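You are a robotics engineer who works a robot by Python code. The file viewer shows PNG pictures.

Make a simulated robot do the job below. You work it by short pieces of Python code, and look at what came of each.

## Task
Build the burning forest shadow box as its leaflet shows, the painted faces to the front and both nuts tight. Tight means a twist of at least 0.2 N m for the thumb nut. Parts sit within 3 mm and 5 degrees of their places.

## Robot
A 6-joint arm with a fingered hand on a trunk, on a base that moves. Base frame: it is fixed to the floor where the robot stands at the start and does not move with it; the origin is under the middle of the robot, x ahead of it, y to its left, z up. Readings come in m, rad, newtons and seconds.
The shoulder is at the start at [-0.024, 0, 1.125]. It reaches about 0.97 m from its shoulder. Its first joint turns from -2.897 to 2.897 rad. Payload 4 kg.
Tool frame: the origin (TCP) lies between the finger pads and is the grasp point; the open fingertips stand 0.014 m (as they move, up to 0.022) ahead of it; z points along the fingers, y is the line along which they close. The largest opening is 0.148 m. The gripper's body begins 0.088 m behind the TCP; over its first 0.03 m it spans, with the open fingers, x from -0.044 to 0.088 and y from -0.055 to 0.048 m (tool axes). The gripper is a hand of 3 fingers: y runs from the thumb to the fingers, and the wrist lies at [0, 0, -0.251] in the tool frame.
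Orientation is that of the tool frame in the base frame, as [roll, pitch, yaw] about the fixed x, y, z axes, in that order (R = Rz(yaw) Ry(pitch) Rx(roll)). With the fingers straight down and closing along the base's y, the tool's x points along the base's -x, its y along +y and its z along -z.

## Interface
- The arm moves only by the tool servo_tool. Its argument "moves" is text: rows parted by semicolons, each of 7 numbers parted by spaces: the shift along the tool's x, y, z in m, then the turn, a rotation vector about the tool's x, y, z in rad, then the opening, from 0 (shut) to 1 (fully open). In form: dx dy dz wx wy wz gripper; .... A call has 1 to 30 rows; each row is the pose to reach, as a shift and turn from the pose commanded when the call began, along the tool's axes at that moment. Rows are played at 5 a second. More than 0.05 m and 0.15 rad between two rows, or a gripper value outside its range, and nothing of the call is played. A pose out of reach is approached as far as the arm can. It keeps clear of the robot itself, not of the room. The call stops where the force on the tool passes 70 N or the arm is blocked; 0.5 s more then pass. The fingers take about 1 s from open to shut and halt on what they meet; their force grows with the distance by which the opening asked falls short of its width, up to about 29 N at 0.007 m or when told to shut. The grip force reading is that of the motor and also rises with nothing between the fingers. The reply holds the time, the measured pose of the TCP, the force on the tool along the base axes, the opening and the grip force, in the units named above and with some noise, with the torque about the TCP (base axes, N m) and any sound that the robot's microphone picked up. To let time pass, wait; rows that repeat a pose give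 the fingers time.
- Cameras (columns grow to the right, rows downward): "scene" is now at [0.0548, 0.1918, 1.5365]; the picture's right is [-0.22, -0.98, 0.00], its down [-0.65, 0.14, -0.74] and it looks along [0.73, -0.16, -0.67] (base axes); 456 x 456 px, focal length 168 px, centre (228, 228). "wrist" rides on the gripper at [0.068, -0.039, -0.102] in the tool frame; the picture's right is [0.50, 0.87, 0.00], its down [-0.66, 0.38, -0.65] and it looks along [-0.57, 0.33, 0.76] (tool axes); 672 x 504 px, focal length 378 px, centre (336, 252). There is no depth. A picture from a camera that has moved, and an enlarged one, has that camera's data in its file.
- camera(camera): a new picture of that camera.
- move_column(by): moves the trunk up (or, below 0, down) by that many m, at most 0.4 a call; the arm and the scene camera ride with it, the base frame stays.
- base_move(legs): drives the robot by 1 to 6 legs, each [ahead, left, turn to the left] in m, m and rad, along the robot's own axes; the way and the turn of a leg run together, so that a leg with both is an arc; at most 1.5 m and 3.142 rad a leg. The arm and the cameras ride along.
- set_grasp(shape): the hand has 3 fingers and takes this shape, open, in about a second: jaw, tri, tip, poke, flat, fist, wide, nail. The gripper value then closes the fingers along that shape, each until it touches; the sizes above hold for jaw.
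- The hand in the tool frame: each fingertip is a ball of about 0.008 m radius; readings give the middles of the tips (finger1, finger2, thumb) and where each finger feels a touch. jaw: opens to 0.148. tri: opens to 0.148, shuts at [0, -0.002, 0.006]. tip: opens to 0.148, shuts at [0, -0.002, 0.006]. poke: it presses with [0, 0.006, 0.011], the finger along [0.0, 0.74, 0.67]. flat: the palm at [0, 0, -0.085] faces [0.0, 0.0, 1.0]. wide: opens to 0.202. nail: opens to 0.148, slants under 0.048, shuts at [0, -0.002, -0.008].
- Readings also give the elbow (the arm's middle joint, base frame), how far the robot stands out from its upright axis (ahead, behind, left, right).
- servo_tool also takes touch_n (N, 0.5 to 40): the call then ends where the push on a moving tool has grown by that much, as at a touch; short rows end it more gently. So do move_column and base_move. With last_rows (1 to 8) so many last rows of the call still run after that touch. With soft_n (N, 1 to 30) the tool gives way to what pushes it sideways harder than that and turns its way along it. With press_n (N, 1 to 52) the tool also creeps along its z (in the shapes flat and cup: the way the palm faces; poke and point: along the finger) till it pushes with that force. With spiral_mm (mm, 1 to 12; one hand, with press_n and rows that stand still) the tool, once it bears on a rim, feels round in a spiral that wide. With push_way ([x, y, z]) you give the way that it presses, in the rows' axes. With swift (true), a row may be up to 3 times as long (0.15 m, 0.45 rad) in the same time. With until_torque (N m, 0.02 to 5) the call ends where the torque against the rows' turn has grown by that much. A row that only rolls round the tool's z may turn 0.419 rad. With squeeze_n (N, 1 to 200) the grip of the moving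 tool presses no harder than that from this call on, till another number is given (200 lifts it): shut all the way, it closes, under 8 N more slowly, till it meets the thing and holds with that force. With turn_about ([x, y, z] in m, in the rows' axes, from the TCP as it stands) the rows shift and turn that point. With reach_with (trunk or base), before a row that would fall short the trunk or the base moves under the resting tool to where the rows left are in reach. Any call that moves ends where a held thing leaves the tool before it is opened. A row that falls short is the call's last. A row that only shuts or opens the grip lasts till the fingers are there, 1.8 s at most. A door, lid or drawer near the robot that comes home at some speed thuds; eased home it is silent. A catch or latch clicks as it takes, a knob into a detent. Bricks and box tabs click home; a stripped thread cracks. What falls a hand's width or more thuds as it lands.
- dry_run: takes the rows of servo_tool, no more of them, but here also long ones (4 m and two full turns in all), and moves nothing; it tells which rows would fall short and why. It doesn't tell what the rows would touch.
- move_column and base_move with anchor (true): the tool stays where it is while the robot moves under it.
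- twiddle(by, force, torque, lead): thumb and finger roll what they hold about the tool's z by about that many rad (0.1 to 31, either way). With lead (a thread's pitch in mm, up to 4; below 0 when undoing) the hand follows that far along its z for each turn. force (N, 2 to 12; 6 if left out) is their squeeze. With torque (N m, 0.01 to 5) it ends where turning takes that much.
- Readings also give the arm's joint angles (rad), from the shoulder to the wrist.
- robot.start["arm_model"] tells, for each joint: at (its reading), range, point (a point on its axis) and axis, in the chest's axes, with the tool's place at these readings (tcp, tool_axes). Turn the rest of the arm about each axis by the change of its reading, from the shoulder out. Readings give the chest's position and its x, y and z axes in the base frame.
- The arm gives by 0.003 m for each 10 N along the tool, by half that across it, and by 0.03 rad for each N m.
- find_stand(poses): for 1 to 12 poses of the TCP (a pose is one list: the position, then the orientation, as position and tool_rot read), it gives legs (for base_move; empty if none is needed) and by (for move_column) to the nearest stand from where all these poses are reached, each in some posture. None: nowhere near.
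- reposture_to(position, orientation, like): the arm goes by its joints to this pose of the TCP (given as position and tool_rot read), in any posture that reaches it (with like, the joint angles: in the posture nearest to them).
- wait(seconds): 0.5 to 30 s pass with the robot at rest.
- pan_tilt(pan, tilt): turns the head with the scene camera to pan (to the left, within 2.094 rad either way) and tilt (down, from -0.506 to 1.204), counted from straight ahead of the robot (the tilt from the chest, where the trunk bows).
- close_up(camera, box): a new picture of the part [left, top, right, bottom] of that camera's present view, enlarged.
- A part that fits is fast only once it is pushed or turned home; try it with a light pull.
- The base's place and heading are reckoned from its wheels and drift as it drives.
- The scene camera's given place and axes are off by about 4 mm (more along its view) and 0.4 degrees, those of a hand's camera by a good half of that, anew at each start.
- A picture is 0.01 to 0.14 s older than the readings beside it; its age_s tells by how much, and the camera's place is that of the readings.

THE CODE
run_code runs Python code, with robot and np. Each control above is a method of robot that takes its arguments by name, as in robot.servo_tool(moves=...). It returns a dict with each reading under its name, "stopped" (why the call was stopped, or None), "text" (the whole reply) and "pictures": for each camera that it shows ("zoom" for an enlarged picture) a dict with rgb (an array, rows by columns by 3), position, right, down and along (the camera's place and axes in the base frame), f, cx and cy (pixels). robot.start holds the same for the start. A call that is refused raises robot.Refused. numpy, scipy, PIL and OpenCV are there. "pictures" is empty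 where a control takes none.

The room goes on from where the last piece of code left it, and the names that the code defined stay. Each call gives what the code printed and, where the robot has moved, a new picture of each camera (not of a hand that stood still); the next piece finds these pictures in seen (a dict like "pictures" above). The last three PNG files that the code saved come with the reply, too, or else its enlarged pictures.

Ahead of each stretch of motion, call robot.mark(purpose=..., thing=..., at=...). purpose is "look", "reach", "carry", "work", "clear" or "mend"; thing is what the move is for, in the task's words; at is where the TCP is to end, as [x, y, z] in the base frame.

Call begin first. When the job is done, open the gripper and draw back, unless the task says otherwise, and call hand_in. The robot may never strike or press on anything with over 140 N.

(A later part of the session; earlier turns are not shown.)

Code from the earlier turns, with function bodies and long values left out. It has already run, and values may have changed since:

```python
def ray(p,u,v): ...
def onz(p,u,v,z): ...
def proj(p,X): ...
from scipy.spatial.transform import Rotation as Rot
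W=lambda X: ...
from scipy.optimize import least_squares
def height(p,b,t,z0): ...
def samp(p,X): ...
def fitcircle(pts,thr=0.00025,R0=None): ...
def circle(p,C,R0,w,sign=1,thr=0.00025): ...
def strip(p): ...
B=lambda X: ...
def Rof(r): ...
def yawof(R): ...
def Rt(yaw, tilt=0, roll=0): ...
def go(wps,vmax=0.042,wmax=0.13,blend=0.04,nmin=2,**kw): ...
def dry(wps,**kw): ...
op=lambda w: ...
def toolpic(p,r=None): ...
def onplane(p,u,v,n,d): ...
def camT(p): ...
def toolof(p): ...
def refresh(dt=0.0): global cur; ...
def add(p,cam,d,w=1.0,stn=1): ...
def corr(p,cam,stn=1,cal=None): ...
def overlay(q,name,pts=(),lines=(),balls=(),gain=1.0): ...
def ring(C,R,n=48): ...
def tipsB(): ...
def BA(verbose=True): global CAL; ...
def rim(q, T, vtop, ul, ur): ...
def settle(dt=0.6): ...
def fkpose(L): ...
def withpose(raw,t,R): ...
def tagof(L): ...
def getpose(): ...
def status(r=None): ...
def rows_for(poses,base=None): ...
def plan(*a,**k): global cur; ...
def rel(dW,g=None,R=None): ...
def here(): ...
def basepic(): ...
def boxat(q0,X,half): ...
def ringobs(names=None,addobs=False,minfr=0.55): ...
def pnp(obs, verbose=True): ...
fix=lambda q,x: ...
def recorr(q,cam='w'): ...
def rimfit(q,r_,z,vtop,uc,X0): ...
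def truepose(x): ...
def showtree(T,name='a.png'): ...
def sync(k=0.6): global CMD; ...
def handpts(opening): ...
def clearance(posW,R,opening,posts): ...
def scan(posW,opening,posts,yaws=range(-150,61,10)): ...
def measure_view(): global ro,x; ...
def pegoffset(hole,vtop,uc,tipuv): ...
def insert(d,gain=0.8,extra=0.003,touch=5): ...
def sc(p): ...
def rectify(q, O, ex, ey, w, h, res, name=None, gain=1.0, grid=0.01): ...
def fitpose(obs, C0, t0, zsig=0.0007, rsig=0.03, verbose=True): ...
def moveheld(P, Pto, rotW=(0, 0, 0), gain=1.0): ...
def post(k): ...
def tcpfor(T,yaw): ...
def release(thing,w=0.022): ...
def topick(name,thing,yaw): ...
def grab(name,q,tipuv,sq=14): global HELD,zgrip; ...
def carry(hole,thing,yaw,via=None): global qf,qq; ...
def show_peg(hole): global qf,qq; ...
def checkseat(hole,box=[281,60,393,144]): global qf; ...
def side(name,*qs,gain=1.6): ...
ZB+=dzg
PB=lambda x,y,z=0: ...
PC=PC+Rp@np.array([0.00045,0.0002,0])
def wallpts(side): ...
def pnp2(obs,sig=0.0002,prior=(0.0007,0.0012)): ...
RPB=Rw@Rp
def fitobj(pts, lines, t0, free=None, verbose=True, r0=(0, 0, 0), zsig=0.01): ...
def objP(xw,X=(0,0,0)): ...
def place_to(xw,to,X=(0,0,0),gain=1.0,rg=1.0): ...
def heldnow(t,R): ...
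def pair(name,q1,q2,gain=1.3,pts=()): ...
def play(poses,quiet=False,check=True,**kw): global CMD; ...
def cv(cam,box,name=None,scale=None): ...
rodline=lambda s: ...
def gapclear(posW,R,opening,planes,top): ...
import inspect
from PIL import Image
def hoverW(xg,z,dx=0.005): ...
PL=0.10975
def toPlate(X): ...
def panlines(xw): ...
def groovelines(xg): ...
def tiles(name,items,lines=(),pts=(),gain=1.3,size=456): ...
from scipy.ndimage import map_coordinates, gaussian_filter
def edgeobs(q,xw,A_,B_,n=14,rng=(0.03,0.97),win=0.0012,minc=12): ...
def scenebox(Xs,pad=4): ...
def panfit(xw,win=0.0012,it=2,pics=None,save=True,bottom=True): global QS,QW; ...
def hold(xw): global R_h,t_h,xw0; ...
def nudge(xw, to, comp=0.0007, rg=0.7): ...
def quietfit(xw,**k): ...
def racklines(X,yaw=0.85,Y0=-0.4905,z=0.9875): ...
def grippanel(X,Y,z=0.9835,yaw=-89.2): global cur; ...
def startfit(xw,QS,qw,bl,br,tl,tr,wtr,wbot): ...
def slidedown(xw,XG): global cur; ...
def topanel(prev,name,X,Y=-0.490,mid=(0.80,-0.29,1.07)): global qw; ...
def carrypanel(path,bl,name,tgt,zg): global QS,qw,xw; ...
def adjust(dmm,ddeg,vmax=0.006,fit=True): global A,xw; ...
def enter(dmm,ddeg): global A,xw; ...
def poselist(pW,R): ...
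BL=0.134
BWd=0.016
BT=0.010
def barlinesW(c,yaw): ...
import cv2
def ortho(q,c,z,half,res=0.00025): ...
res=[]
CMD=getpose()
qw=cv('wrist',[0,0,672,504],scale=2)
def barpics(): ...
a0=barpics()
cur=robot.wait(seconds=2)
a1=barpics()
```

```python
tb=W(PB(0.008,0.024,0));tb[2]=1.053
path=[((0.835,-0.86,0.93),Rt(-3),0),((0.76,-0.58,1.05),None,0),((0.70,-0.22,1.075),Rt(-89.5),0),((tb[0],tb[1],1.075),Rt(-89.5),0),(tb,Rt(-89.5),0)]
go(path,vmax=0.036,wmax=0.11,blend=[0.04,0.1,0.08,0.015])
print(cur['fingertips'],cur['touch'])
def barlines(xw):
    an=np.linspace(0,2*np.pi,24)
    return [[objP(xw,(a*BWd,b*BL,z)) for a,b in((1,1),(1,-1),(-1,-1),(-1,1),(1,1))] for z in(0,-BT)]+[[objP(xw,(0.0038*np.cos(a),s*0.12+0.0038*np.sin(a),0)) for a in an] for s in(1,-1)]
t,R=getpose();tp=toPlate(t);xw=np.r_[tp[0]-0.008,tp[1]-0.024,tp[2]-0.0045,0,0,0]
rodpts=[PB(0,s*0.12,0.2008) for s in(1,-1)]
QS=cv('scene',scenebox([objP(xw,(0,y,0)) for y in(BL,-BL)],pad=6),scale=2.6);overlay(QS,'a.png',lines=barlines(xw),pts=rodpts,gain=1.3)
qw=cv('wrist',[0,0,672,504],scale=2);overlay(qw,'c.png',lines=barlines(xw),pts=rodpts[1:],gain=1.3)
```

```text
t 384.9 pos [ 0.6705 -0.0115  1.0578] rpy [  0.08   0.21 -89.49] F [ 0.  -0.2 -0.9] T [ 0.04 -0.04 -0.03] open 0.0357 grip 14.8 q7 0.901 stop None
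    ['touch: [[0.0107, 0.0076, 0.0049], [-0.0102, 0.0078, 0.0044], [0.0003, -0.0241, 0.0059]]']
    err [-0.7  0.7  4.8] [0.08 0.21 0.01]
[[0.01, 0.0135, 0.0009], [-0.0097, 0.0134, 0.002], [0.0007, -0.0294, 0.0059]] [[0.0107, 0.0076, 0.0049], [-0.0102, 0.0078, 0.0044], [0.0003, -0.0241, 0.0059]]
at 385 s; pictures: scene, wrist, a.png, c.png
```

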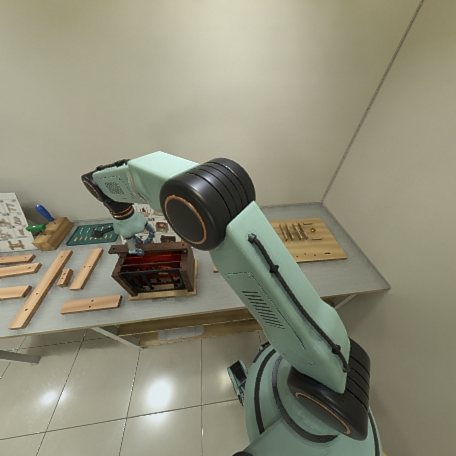

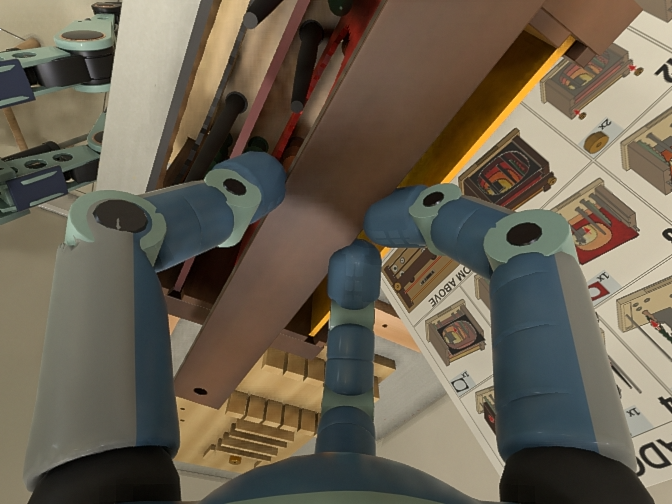

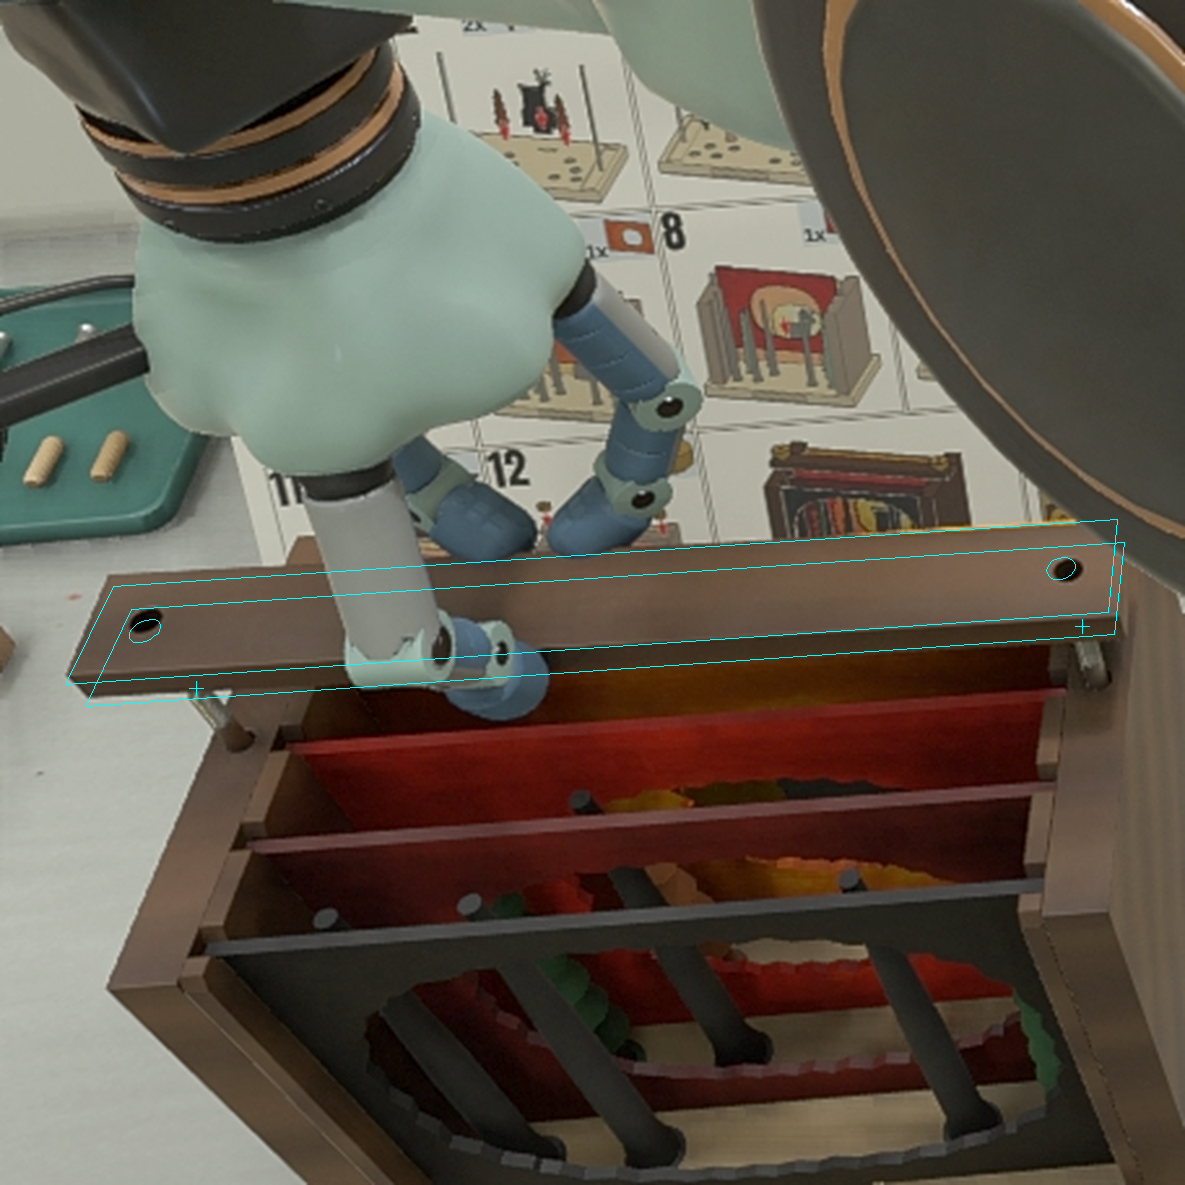

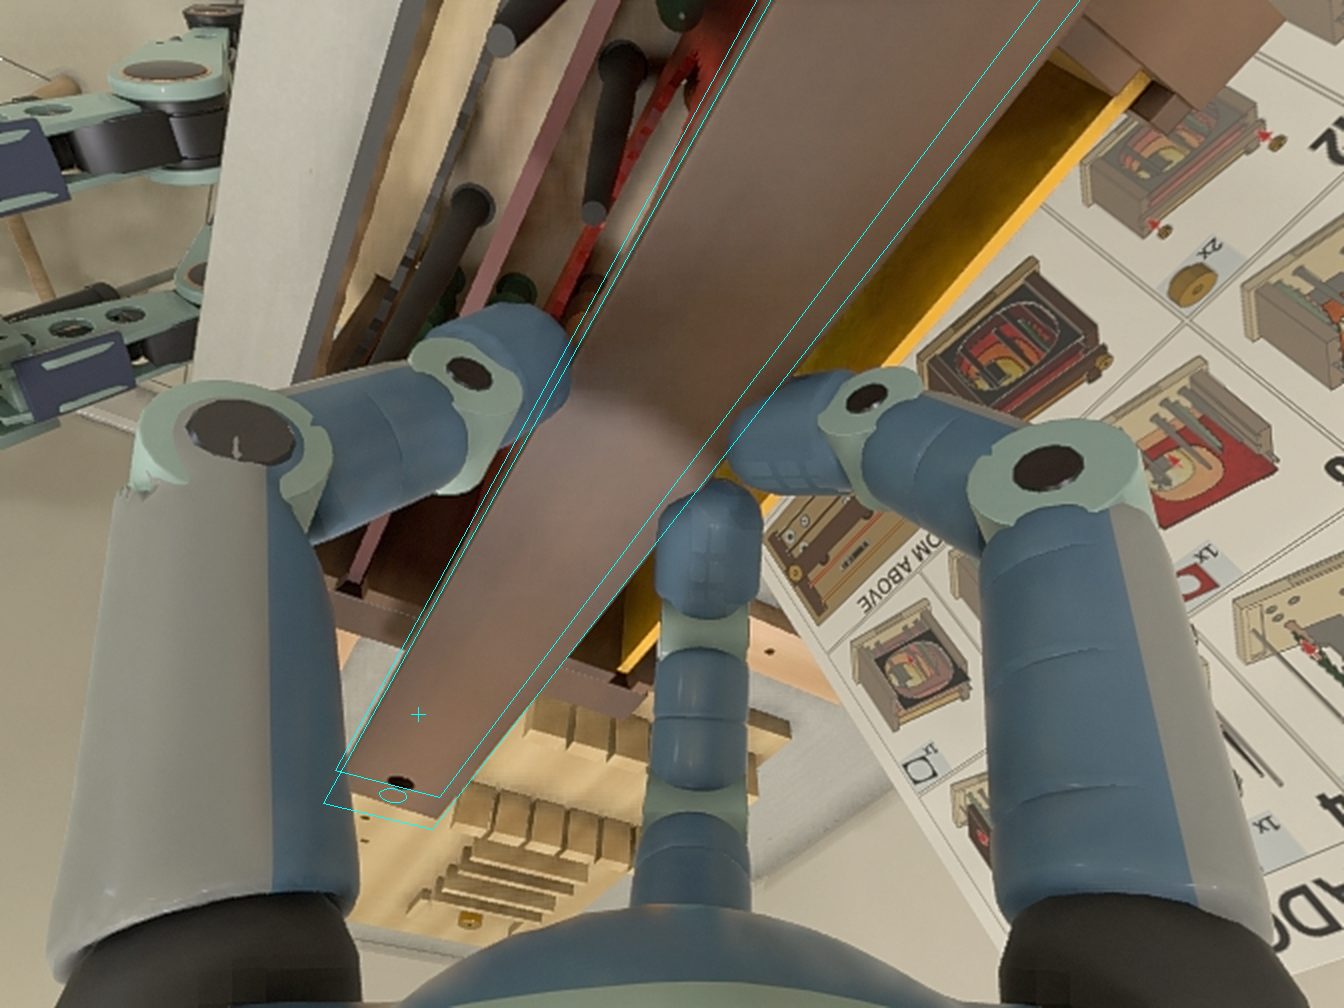

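```python
sync(1.0)
def holecentre(q,P,n,rad=0.0038,win=0.0012):
    # centre of a dark round hole lying in the plane through P with normal n; rim found along rays in that plane
    a=np.cross(n,[0,1,0.]);a/=np.linalg.norm(a);b=np.cross(n,a);img=gaussian_filter(q['rgb'].astype(float).mean(2),1.0)
    C=P.copy()
    for it in range(3):
        pts_=[]
        for an in np.linspace(0,2*np.pi,36,endpoint=False):
            d=a*np.cos(an)+b*np.sin(an);rs=np.linspace(rad-win,rad+win,49);uv=proj(q,C+np.outer(rs,d))
            pr=map_coordinates(img,[uv[:,1]-.5,uv[:,0]-.5],order=1);g=np.gradient(gaussian_filter(pr,1.5));i=g.argmax()
            if 0<i<48: pts_.append((rs[i]*np.cos(an),rs[i]*np.sin(an)))
        pts_=np.array(pts_);s=least_squares(lambda z:(np.hypot(*(pts_-z[:2]).T)-z[2])/0.0001,[0,0,rad],x_scale=0.001,loss='soft_l1')
        C=C+a*s.x[0]+b*s.x[1];win=max(win*0.7,0.0008)
    return C,s.x[2],len(pts_)
def zoomat(cam,X,half,scale=1):
    q0=basepic() if cam=='wrist' else cv('scene',[0,0,456,456],scale=1)
    return cv(cam,boxat(q0,X,half),scale=scale)
BE={'ft':((-BWd,BL,0),(-BWd,-BL,0)),'bt':((BWd,BL,0),(BWd,-BL,0)),'fb':((-BWd,BL,-BT),(-BWd,-BL,-BT))}
def barfit(xw,it=2,win=0.0015,show=True):
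    qL=zoomat('scene',objP(xw,(0,0.12,0)),14,1.5);qR=zoomat('scene',objP(xw,(0,-0.12,0)),14,1.5);qR2=zoomat('wrist',objP(xw,(0,-0.12,0)),56,1)
    qS=cv('scene',scenebox([objP(xw,(0,y,0)) for y in(BL,-BL)],pad=3),scale=2);qW=cv('wrist',[168,0,560,294],scale=1.7)
    for k in range(it):
        n=objP(xw,(0,0,1))-objP(xw);P=[]
        for q_,y in((qL,0.12),(qR,-0.12),(qR2,-0.12)):
            C,r_,m=holecentre(q_,objP(xw,(0,y,0)),n,win=win);P+=[((0,y,0),q_,proj(q_,C))]*3
            if k==it-1 and show: print('hole r',round(r_*1000,2),m,end='; ')
        L=edgeobs(qS,xw,*BE['bt'],n=6,rng=(.02,.15),win=win*.7)+edgeobs(qS,xw,*BE['bt'],n=6,rng=(.6,.85),win=win*.7)+edgeobs(qS,xw,*BE['fb'],n=4,rng=(.02,.09),win=win*.7)+edgeobs(qS,xw,*BE['ft'],n=6,rng=(.5,.95),win=win*.7)
        L+=edgeobs(qW,xw,*BE['bt'],n=5,rng=(.25,.36),win=win*.7)+edgeobs(qR2,xw,*BE['bt'],n=5,rng=(.8,.98),win=win*.7)+edgeobs(qR2,xw,*BE['ft'],n=5,rng=(.8,.93),win=win*.7)
        xw=fitobj(P,L,xw[:3],r0=xw[3:],verbose=(k==it-1 and show));win*=0.75
    print('bar',(xw[:3]*1000).round(2),np.degrees(xw[3:]).round(2),'hole bottoms L',(toPlate(objP(xw,(0,.12,-BT)))*1000).round(2),'R',(toPlate(objP(xw,(0,-.12,-BT)))*1000).round(2))
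    ims=[]
    for q_ in(qL,qR,qR2):
        overlay(q_,'t1.bmp',lines=barlines(xw),pts=rodpts,gain=1.4);im=Image.open('t1.bmp');ims.append(np.array(im.resize((int(im.width*520/im.height),520))))
    Image.fromarray(np.hstack(ims)).save('b.png')
    return xw
pts=[((0,.12,0),QS,np.array((146.,622.))),((0,-.12,0),QS,np.array((1067.,570.))),((0,-.12,0),qw,np.array((401.,783.))),((BWd,BL,0),QS,np.array((108.,576.))),((-BWd,BL,0),QS,np.array((69.,677.))),((BWd,-BL,0),qw,np.array((441.,819.)))]
xw=fitobj(pts,[(*BE['bt'],qw,(1089,0)),(*BE['ft'],qw,(773,0))],xw[:3])
xw=barfit(xw)
```

```text
pose mm [  0.26  -0.43 227.33] deg [ 1.91 -3.27  0.33] +- [0.19 0.37 0.25] [0.15 0.78 0.1 ] 
res mm [-0.48  0.35  0.65  1.2   0.51  0.34  0.47  0.1  -0.86  0.26 -0.15  0.07 -1.01 -0.42]
hole r 4.02 36; hole r 4.03 36; hole r 3.96 36; pose mm [  0.49  -0.27 227.38] deg [ 1.7  -2.57 -0.01] +- [0.1  0.11 0.14] [0.07 0.52 0.05] 
res mm [-0.06  0.03 -0.06  0.03 -0.06  0.03 -0.07  1.13 -0.07  1.13 -0.07  1.13 -0.06  0.57 -0.06  0.57 -0.06  0.57  0.09  0.01  0.26  0.01  0.26  0.17  0.58  0.49
  0.66 -0.62 -0.46 -0.62 -0.38  0.35  0.43  0.51  0.76 -0.43 -0.38 -0.34 -0.32 -0.24 -0.44 -0.4  -0.35 -0.31]
bar [  0.49  -0.27 227.38] [ 1.7  -2.57 -0.01] hole bottoms L [  0.89 119.98 220.94] R [   1.   -119.92  213.84]
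at 385 s; pictures: b.png
```

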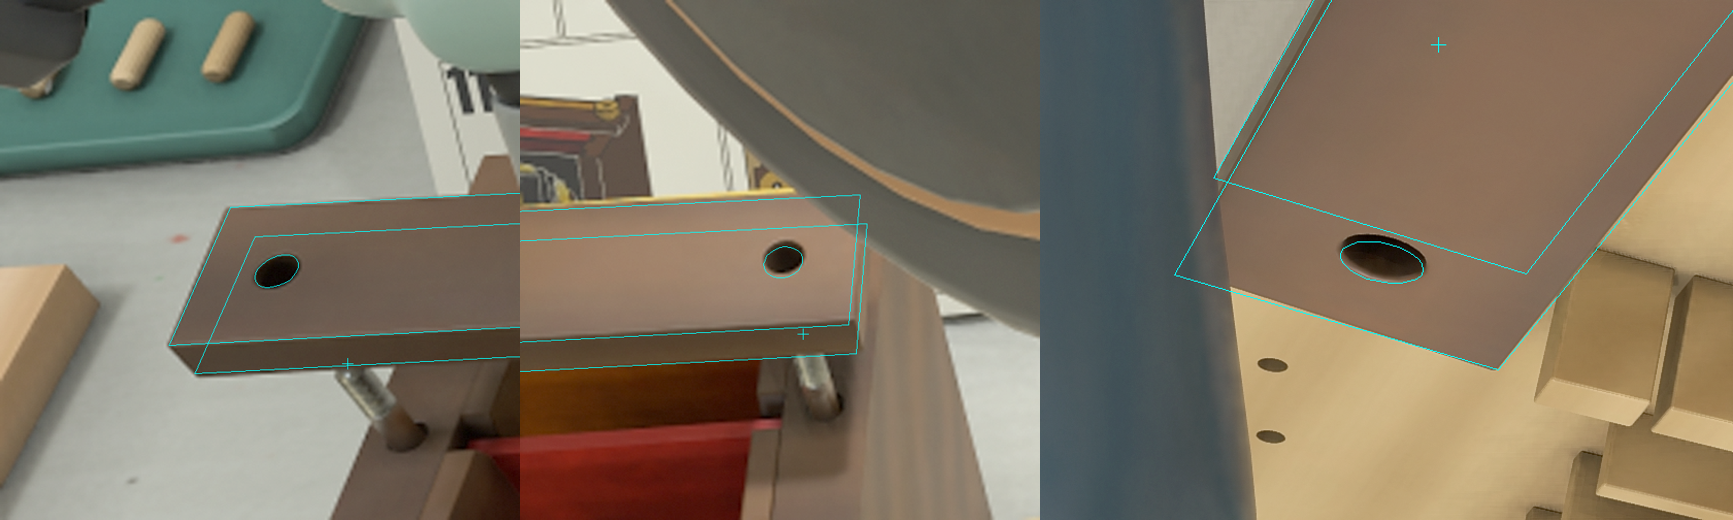

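```python
ims=[]
an=np.linspace(0,2*np.pi,30)
for (c,d,m,qn),s in zip([r_ for r_ in res if abs(r_[0][2]-1.0262)<0.001],(1,-1)):
    u,v=proj(qn,PB(0,s*0.12,0.19));k=5;h=55;u=int(u);v=int(v)
    qq=dict(qn);qq['rgb']=np.array(Image.fromarray(qn['rgb'][v-h:v+h,u-h:u+h]).resize((2*h*k,2*h*k),Image.BICUBIC));qq['f']=qn['f']*k;qq['cx']=(qn['cx']-(u-h))*k;qq['cy']=(qn['cy']-(v-h))*k
    overlay(qq,'t1.bmp',lines=[[PB(r_*np.cos(a),s*0.12+r_*np.sin(a),z) for a in an] for r_,z in((0.0022,0.2008),(0.003,0.188),(0.003,0.174))],gain=1.2);ims.append(np.array(Image.open('t1.bmp')))
Image.fromarray(np.hstack(ims)).save('a.png')
def fitobj2(pts,lines,x0,prior=(0.0007,0.0025),verbose=True):
    isw=lambda q:np.linalg.norm(q['position']-getpose()[0])<0.2
    def T(x,X): return B(PC)+RPB@(Rot.from_rotvec(x[3:6]).apply(np.array(X,float))+x[:3])
    def f(x):
        r=[];cache={}
        def Q(q):
            if id(q) not in cache: cache[id(q)]=fix(q,x[6:]) if isw(q) else q
            return cache[id(q)]
        for X,q,uv in pts:
            q=Q(q);P=T(x,X);r+=list((proj(q,P)-uv)*((P-q['position'])@q['along'])/q['f']/0.0002)
        for A_,Bb,q,uv in lines:
            q=Q(q);a,b=T(x,A_),T(x,Bb);o,d=ray(q,*uv);n=np.cross(d,b-a);r.append((a-o)@n/np.linalg.norm(n)/0.0003)
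        return np.r_[r,(x[:3]-x0[:3])/0.01,(x[3:6]-x0[3:6])/0.05,x[6:9]/prior[0],x[9:]/prior[1]]
    s=least_squares(f,np.r_[x0[:6],np.zeros(6)],x_scale=0.001,loss='soft_l1',f_scale=2)
    sd=np.sqrt(np.diag(np.linalg.inv(s.jac.T@s.jac)))
    if verbose: print('pose',(s.x[:3]*1000).round(2),np.degrees(s.x[3:6]).round(2),'+-',(sd[:3]*1000).round(2),np.degrees(sd[3:6]).round(2),'cam',(s.x[6:]*1000).round(2),'\nres',(s.fun[:-12]*0.2).round(2))
    return s.x[:6]
src=inspect.getsource(barfit).replace("fitobj(P,L,xw[:3],r0=xw[3:],verbose","fitobj2(P,L,xw,verbose").replace("n,win=win)","n,rad=0.004,win=win)")
exec(src)
xw=barfit(xw)
```

```text
hole r 3.99 36; hole r 4.0 36; hole r 3.95 36; pose [  0.88  -0.37 227.7 ] [ 1.5  -4.32  0.22] +- [0.42 0.22 0.52] [0.14 0.5  0.11] cam [-0.05  0.62  0.17 -2.42  0.91 -3.44] 
res [ 0.01  0.19  0.01  0.19  0.01  0.19 -0.02 -0.06 -0.02 -0.06 -0.02 -0.06  0.12  0.11  0.12  0.11  0.12  0.11  0.03 -0.09  0.08 -0.15  0.01 -0.1  -0.22  0.11
  0.04  0.04  0.37 -0.15 -0.29 -0.13 -0.3  -0.19  0.06 -0.   -0.01  0.08  0.12  0.11  0.11  0.71  0.26]
bar [  0.88  -0.37 227.7 ] [ 1.5  -4.32  0.22] hole bottoms L [  1.05 119.85 220.86] R [   2.22 -120.06  214.61]
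at 385 s; pictures: a.png, b.png
```

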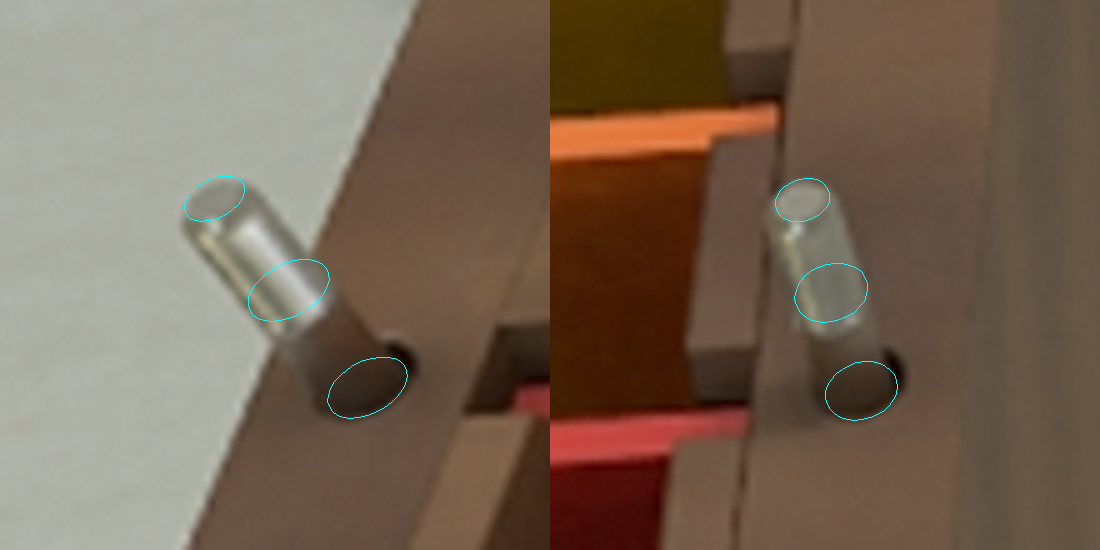

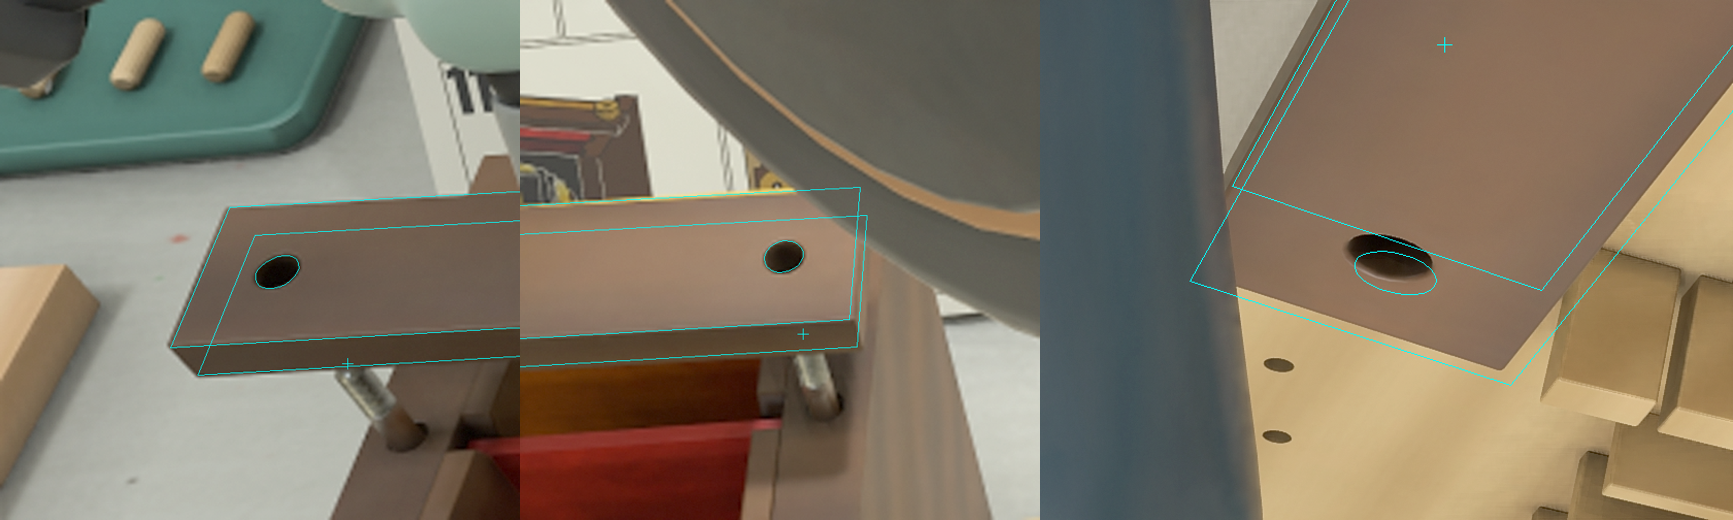

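```python
hold(xw);x=np.zeros(6)
p,Rn=moveheld(objP(xw,(0,0,-BT)),PB(0.0003,0,0.2045),(-1.35,3.7,-0.1))
print(p,W(CMD[0]))
go([(p,Rn,0)],vmax=0.005,wmax=0.025,nmin=3)
xw=heldnow(*getpose());print((xw[:3]*1000).round(2),np.degrees(xw[3:]).round(2))
xw=barfit(xw)
```

```text
[ 0.6701 -0.011   1.0436] [ 0.6705 -0.0115  1.0578]
t 386.4 pos [ 0.6695 -0.014   1.042 ] rpy [ -3.7   -1.12 -89.42] F [ 0.6  0.2 -0.9] T [ 0.02 -0.01  0.01] open 0.036 grip 15.0 q7 0.871 stop None
    ['touch: [[0.0106, 0.0085, 0.004], [-0.0099, 0.0079, 0.0038], [0.0001, -0.024, 0.0056]]']
    err [-0.6 -2.9 -1.6] [-0.07 -0.01  0.14]
[ -0.41  -2.98 212.87] [ 0.18 -0.53  0.26]
hole r 4.15 36; hole r 3.81 36; hole r 3.9 32; pose [  0.98  -1.44 213.13] [-0.17 -2.51 -0.11] +- [0.41 0.22 0.52] [0.13 0.71 0.1 ] cam [-0.41 -0.18  0.15 -0.12 -0.13 -1.42] 
res [ 0.01  0.08  0.01  0.08  0.01  0.08 -0.    0.1  -0.    0.1  -0.    0.1   0.05  0.05  0.05  0.05  0.05  0.05  0.11 -0.05 -0.04  0.08  0.11 -0.14 -0.07 -0.05
 -0.2  -0.18  0.03 -0.13 -0.12 -0.32  0.11  0.39]
bar [  0.98  -1.44 213.13] [-0.17 -2.51 -0.11] hole bottoms L [  1.66 118.53 202.78] R [   1.18 -121.47  203.5 ]
at 386 s; pictures: scene, wrist, b.png
```

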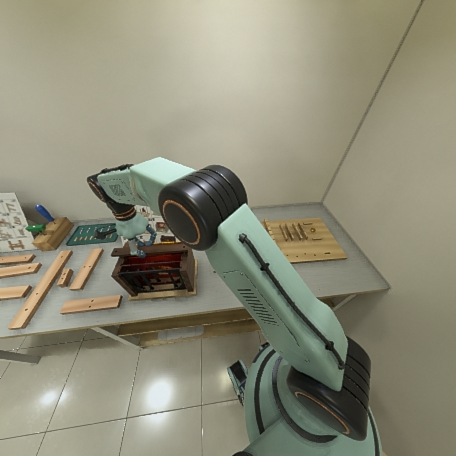

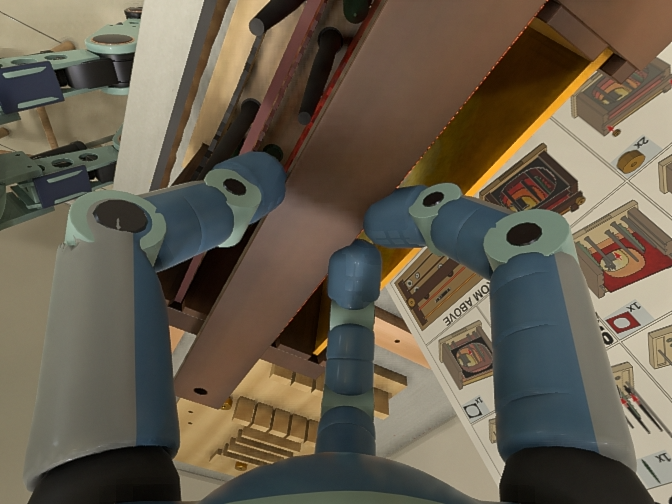

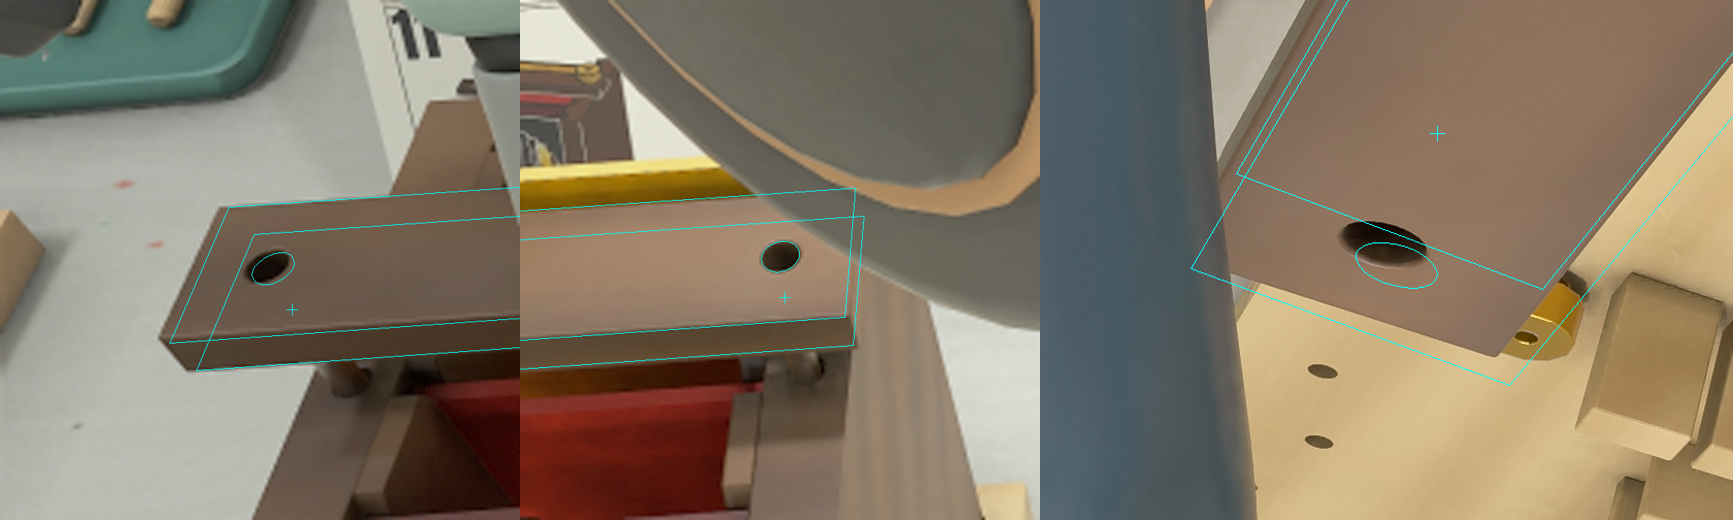

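```python
print(cur['position'],getpose()[0])
pz=robot.camera(camera='wrist');print(pz['text'][:600])
xw=barfit(xw,it=3,win=0.0022)
```

```text
[0.6508, 0.1607, 1.0418] [0.6503 0.1598 1.042 ]
taken
hole r 3.95 36; hole r 3.94 36; hole r 4.13 31; pose [ -0.33  -1.85 215.23] [ 0.02 -0.36 -0.06] +- [0.42 0.23 0.53] [0.13 0.47 0.11] cam [-0.52  0.11  0.14 -2.08  0.65 -5.85] 
res [ 0.02  0.16  0.02  0.16  0.02  0.16 -0.02 -0.01 -0.02 -0.01 -0.02 -0.01  0.09  0.09  0.09  0.09  0.09  0.09  0.01 -0.16 -0.05  0.06  0.06  0.17  0.05 -0.
  0.05 -0.11 -0.23 -0.32 -0.37 -0.26 -0.26  0.2  -0.01  0.1   0.05 -0.01  0.1   0.3   0.73]
bar [ -0.33  -1.85 215.23] [ 0.02 -0.36 -0.06] hole bottoms L [ -0.13 118.16 205.27] R [  -0.4  -121.84  205.19]
at 386 s; pictures: b.png
```

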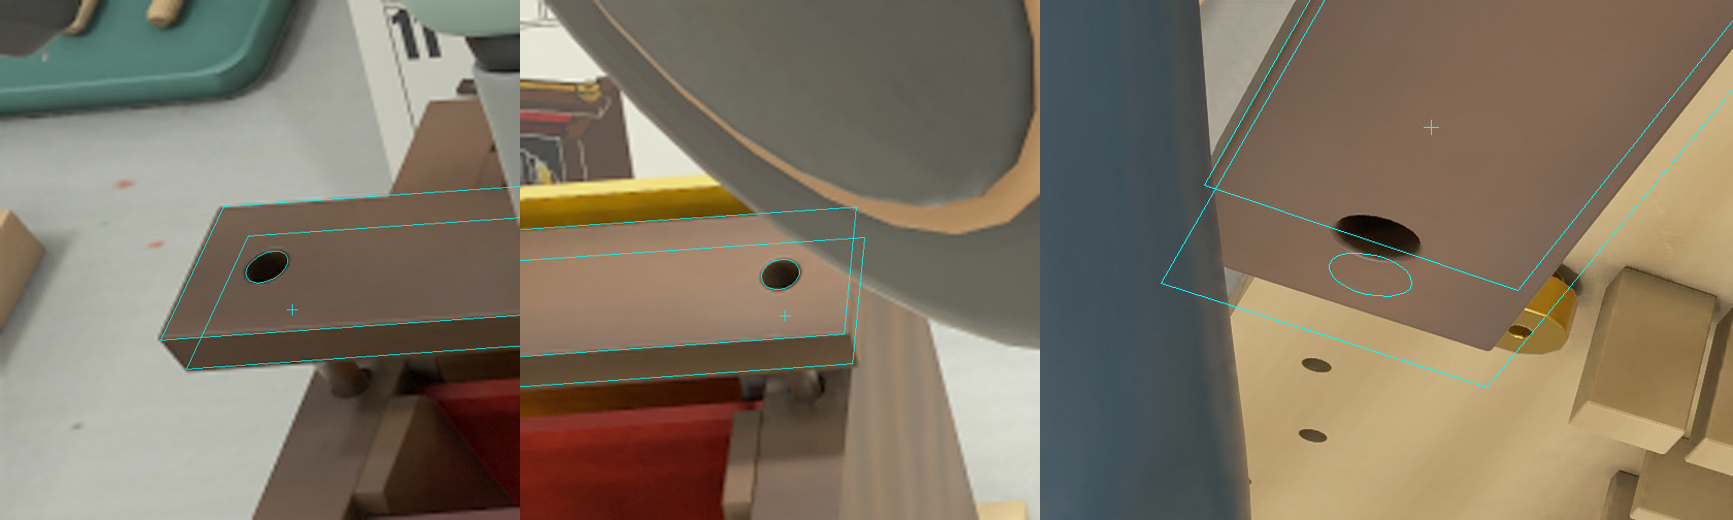

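```python
def holesscene(xw,win=0.002,name='b.png'):
    out=[];ims=[]
    for s in(1,-1):
        P=objP(xw,(0,s*0.12,0));q_=zoomat('scene',P,12,1.5)
        C,r_,m=holecentre(q_,P,np.array([0,0,1.]),rad=0.004,win=win);C,r_,m=holecentre(q_,C,np.array([0,0,1.]),rad=0.004,win=0.001)
        out.append((q_,proj(q_,C)));print('hole',s,(toPlate(C)*1000).round(2),round(r_*1000,2),m)
        overlay(q_,'t1.bmp',lines=[[C+0.004*np.array([np.cos(a),np.sin(a),0]) for a in an]],gain=1.5);ims.append(np.array(Image.open('t1.bmp')))
    Image.fromarray(np.hstack(ims)).save(name)
    for z in np.array([-1,0,1])*0.001+xw[2]:
        Pp=[toPlate(onz(q_,*uv,ZB+z)) for q_,uv in out];print(round(z*1000,1),[(p_[:2]*1000).round(2) for p_ in Pp],round(np.linalg.norm(Pp[0]-Pp[1])*1000,2))
    return out
xw=np.r_[0.0002,-0.0015,0.2145,0,np.radians(-0.4),0];hold(xw)
go([(W(CMD[0])+[-0.0001,0.0011,-0.0018],CMD[1],0)],vmax=0.002,nmin=2)
xw=heldnow(*getpose());print((xw[:3]*1000).round(2),np.degrees(xw[3:]).round(2))
o=holesscene(xw)
```

```text
t 387.2 pos [ 0.6699 -0.013   1.0394] rpy [ -3.77  -1.2  -89.41] F [-0.3 -0.8  0.6] T [-0.01  0.   -0.03] open 0.036 grip 14.9 q7 0.871 stop None
    ['touch: [[0.0099, 0.0077, 0.0031], [-0.0102, 0.0081, 0.0038], [-0.0001, -0.0242, 0.0059]]']
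    err [-0.1 -3.1 -2.4] [-0.14 -0.1   0.15]
[  0.69  -0.56 211.95] [-0.09 -0.33  0.01]
hole 1 [  2.77 120.01 211.77] 3.99 36
hole -1 [   0.77 -120.43  212.13] 3.96 36
211.0 [array([  3.42, 120.62]), array([   1.71, -120.12])] 240.75
212.0 [array([  2.63, 119.88]), array([   0.92, -120.38])] 240.27
213.0 [array([  1.84, 119.14]), array([   0.13, -120.64])] 239.78
at 387 s; pictures: scene, wrist, b.png
```

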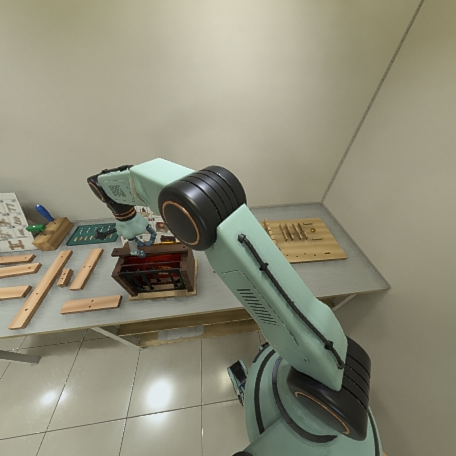

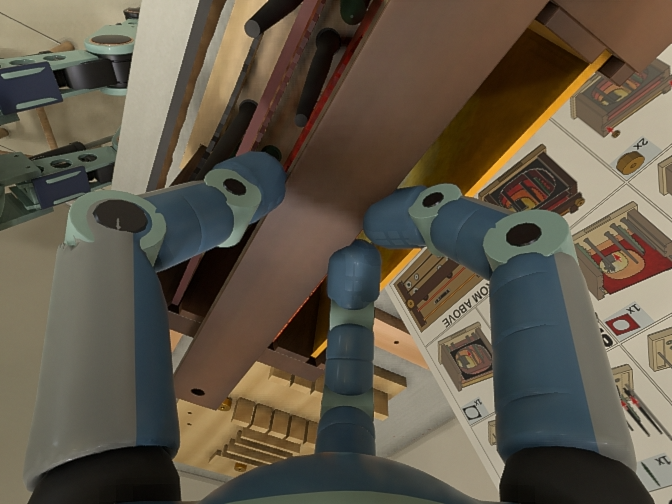

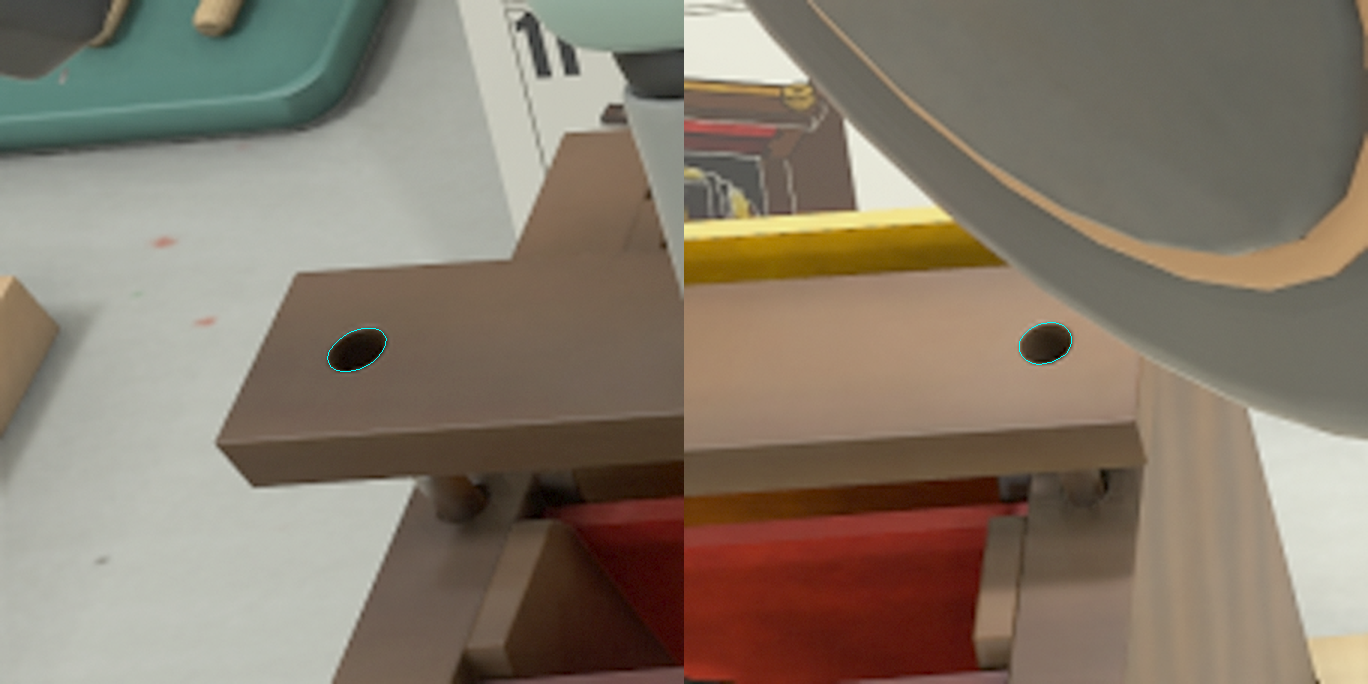

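```python
cur=robot.wait(seconds=1.0)
print(cur['mean force'],cur['wrist_torque'],cur['fingertips'],cur['touch'],here())
a2=barpics()
Image.fromarray(np.vstack([np.hstack(a1),np.hstack(a2)])).save('a.png')
qw=cv('wrist',[0,0,672,504],scale=2)
L=[[PB(xg+s*0.002,y,0.170) for y in(PL,-PL)] for xg in(-0.064,-0.032,0,0.032,0.064) for s in(-1,1)]
overlay(qw,'c.png',lines=[[l[0]+(l[1]-l[0])*f for f in(0.15,1)] for l in L[:6]]+L[8:],pts=[PB(-.016,.028,.158),PB(-.048,.05,.158),PB(0.075,0.129,0.174),PB(0.075,-0.129,0.174)],gain=1.3)
```

```text
[-0.08, 0.05, 0.24] [0.04, 0.01, -0.01] [[0.01, 0.0135, 0.0009], [-0.0097, 0.0134, 0.002], [0.0007, -0.0294, 0.0059]] [[0.0098, 0.0075, 0.0039], [-0.01, 0.0077, 0.0041], [0.0001, -0.0233, 0.0063]] [ 0.6704 -0.0126  1.0393]
at 388 s; pictures: scene, wrist, a.png, c.png
```

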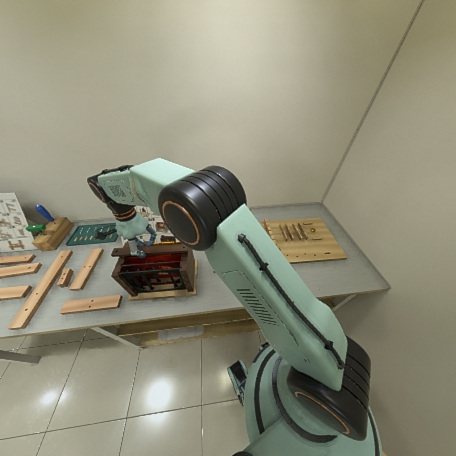

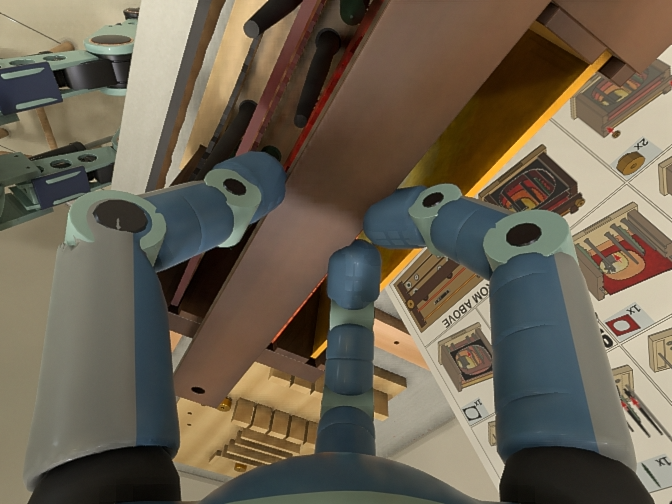

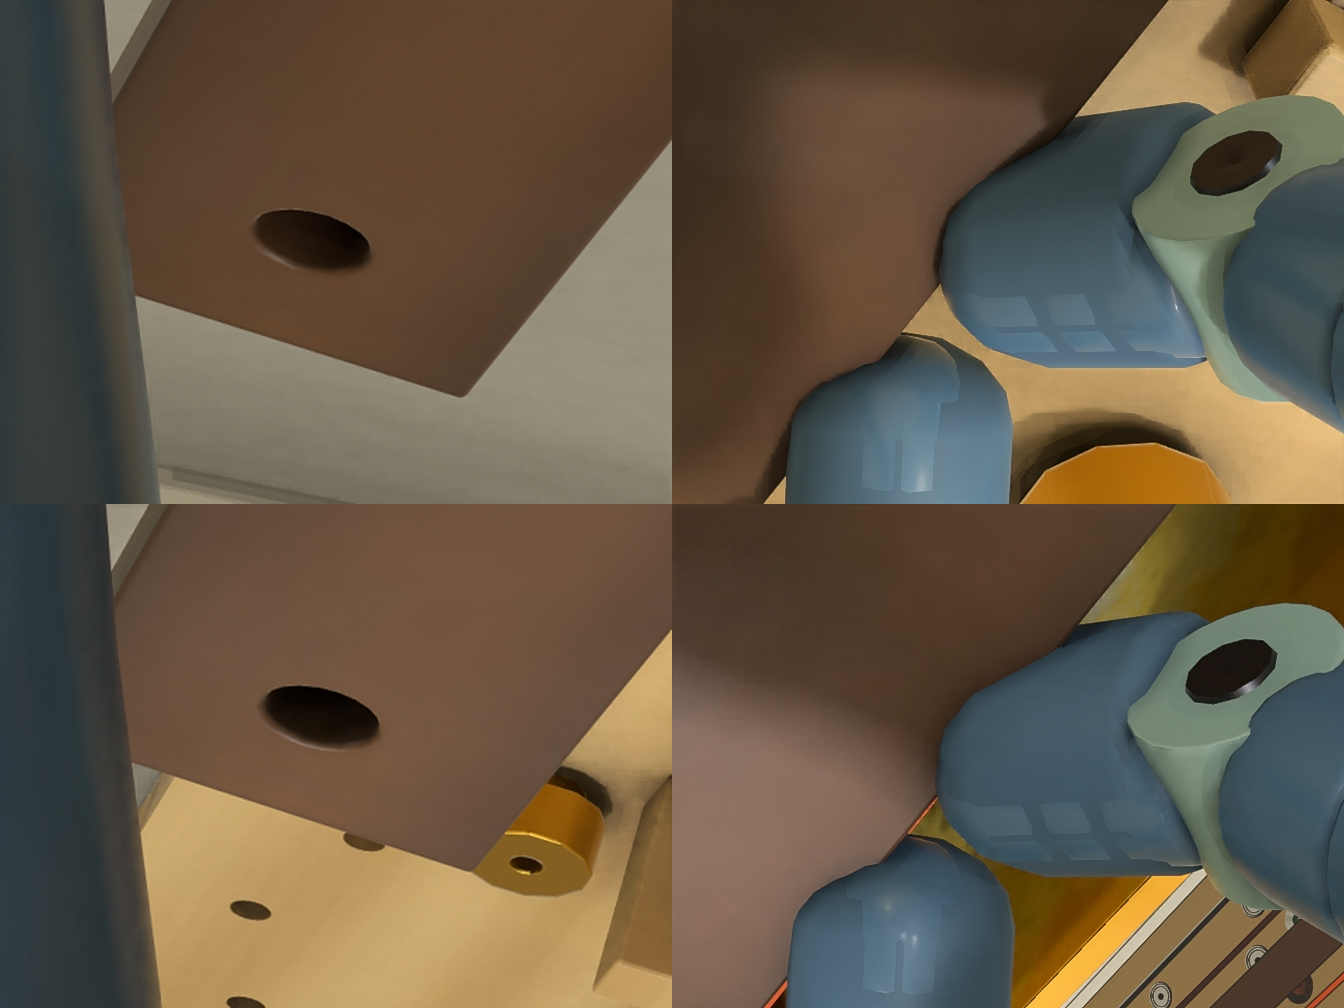

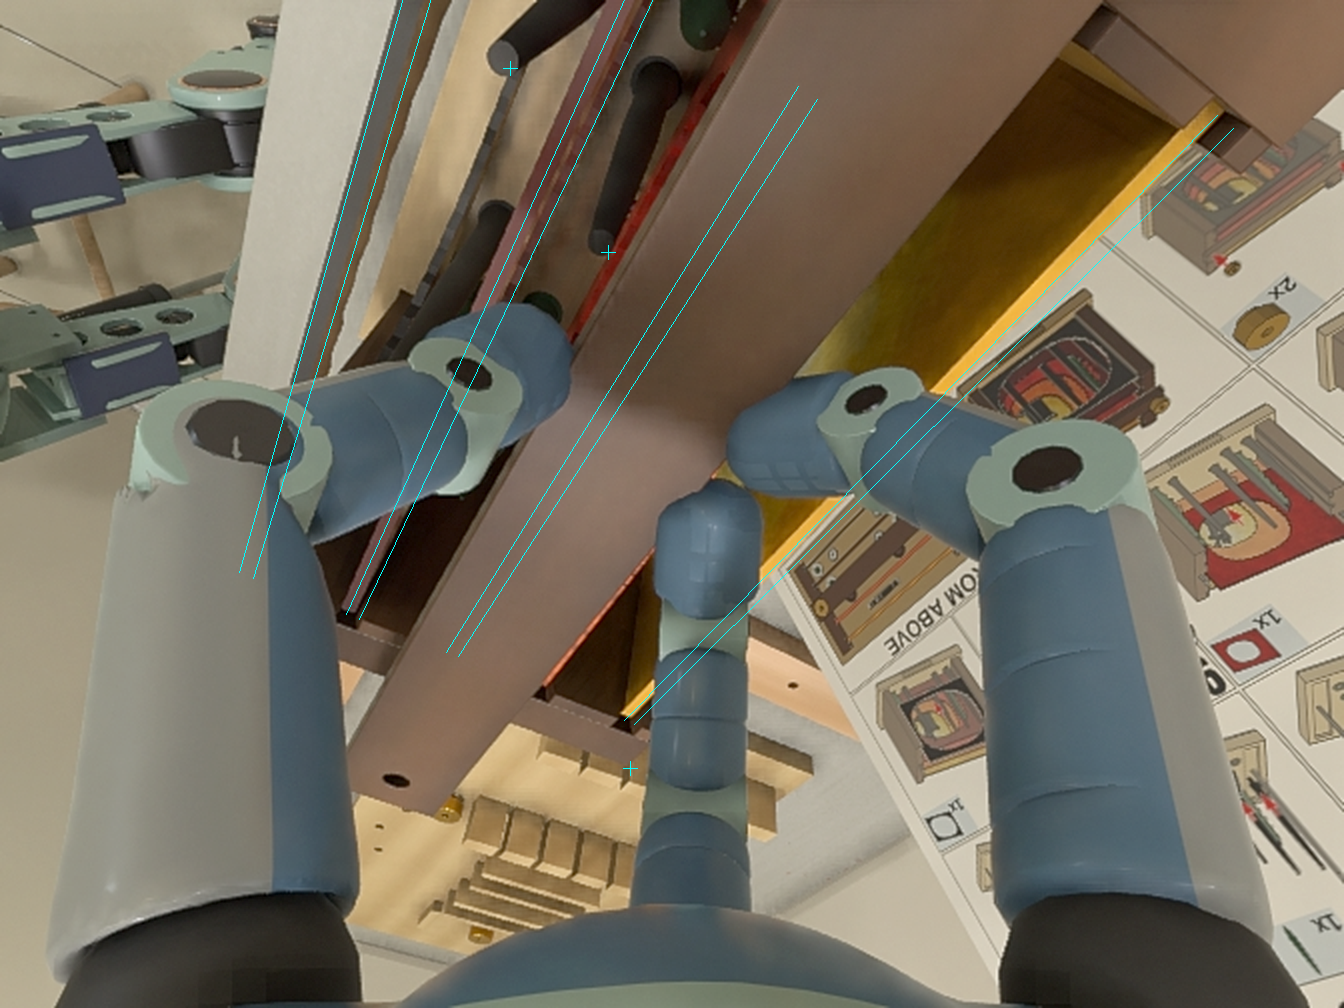

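```python
QS=cv('scene',[105,225,205,305+20],scale=2.6)
Lm=[[PB(xg+s*0.002,y,0.170) for y in(PL,-PL)] for xg in(-0.064,-0.032,0,0.032,0.064) for s in(-1,1)]
overlay(QS,'a.png',lines=Lm[:4],pts=[PB(-.016,.028,.158),PB(-.048,.05,.158),PB(-.048,-.052,.158),PB(0,.12,.174),PB(0,-.12,.174)],gain=1.4)
qa=cv('wrist',[190,0,400,158],scale=1.6);qb=cv('wrist',[500,0,672,129],scale=1.2);qc=cv('wrist',[150,270,350,420],scale=1.2)
overlay(qa,'b.png',gain=1.6)
Image.fromarray(np.hstack([(255*(z['rgb']/255.)**(1/1.5)).astype(np.uint8) for z in(qb,qc)])).save('c.png');print(qb['rgb'].shape,qc['rgb'].shape)
```

```text
(604, 806, 3) (604, 806, 3)
at 388 s; pictures: a.png, b.png, c.png
```

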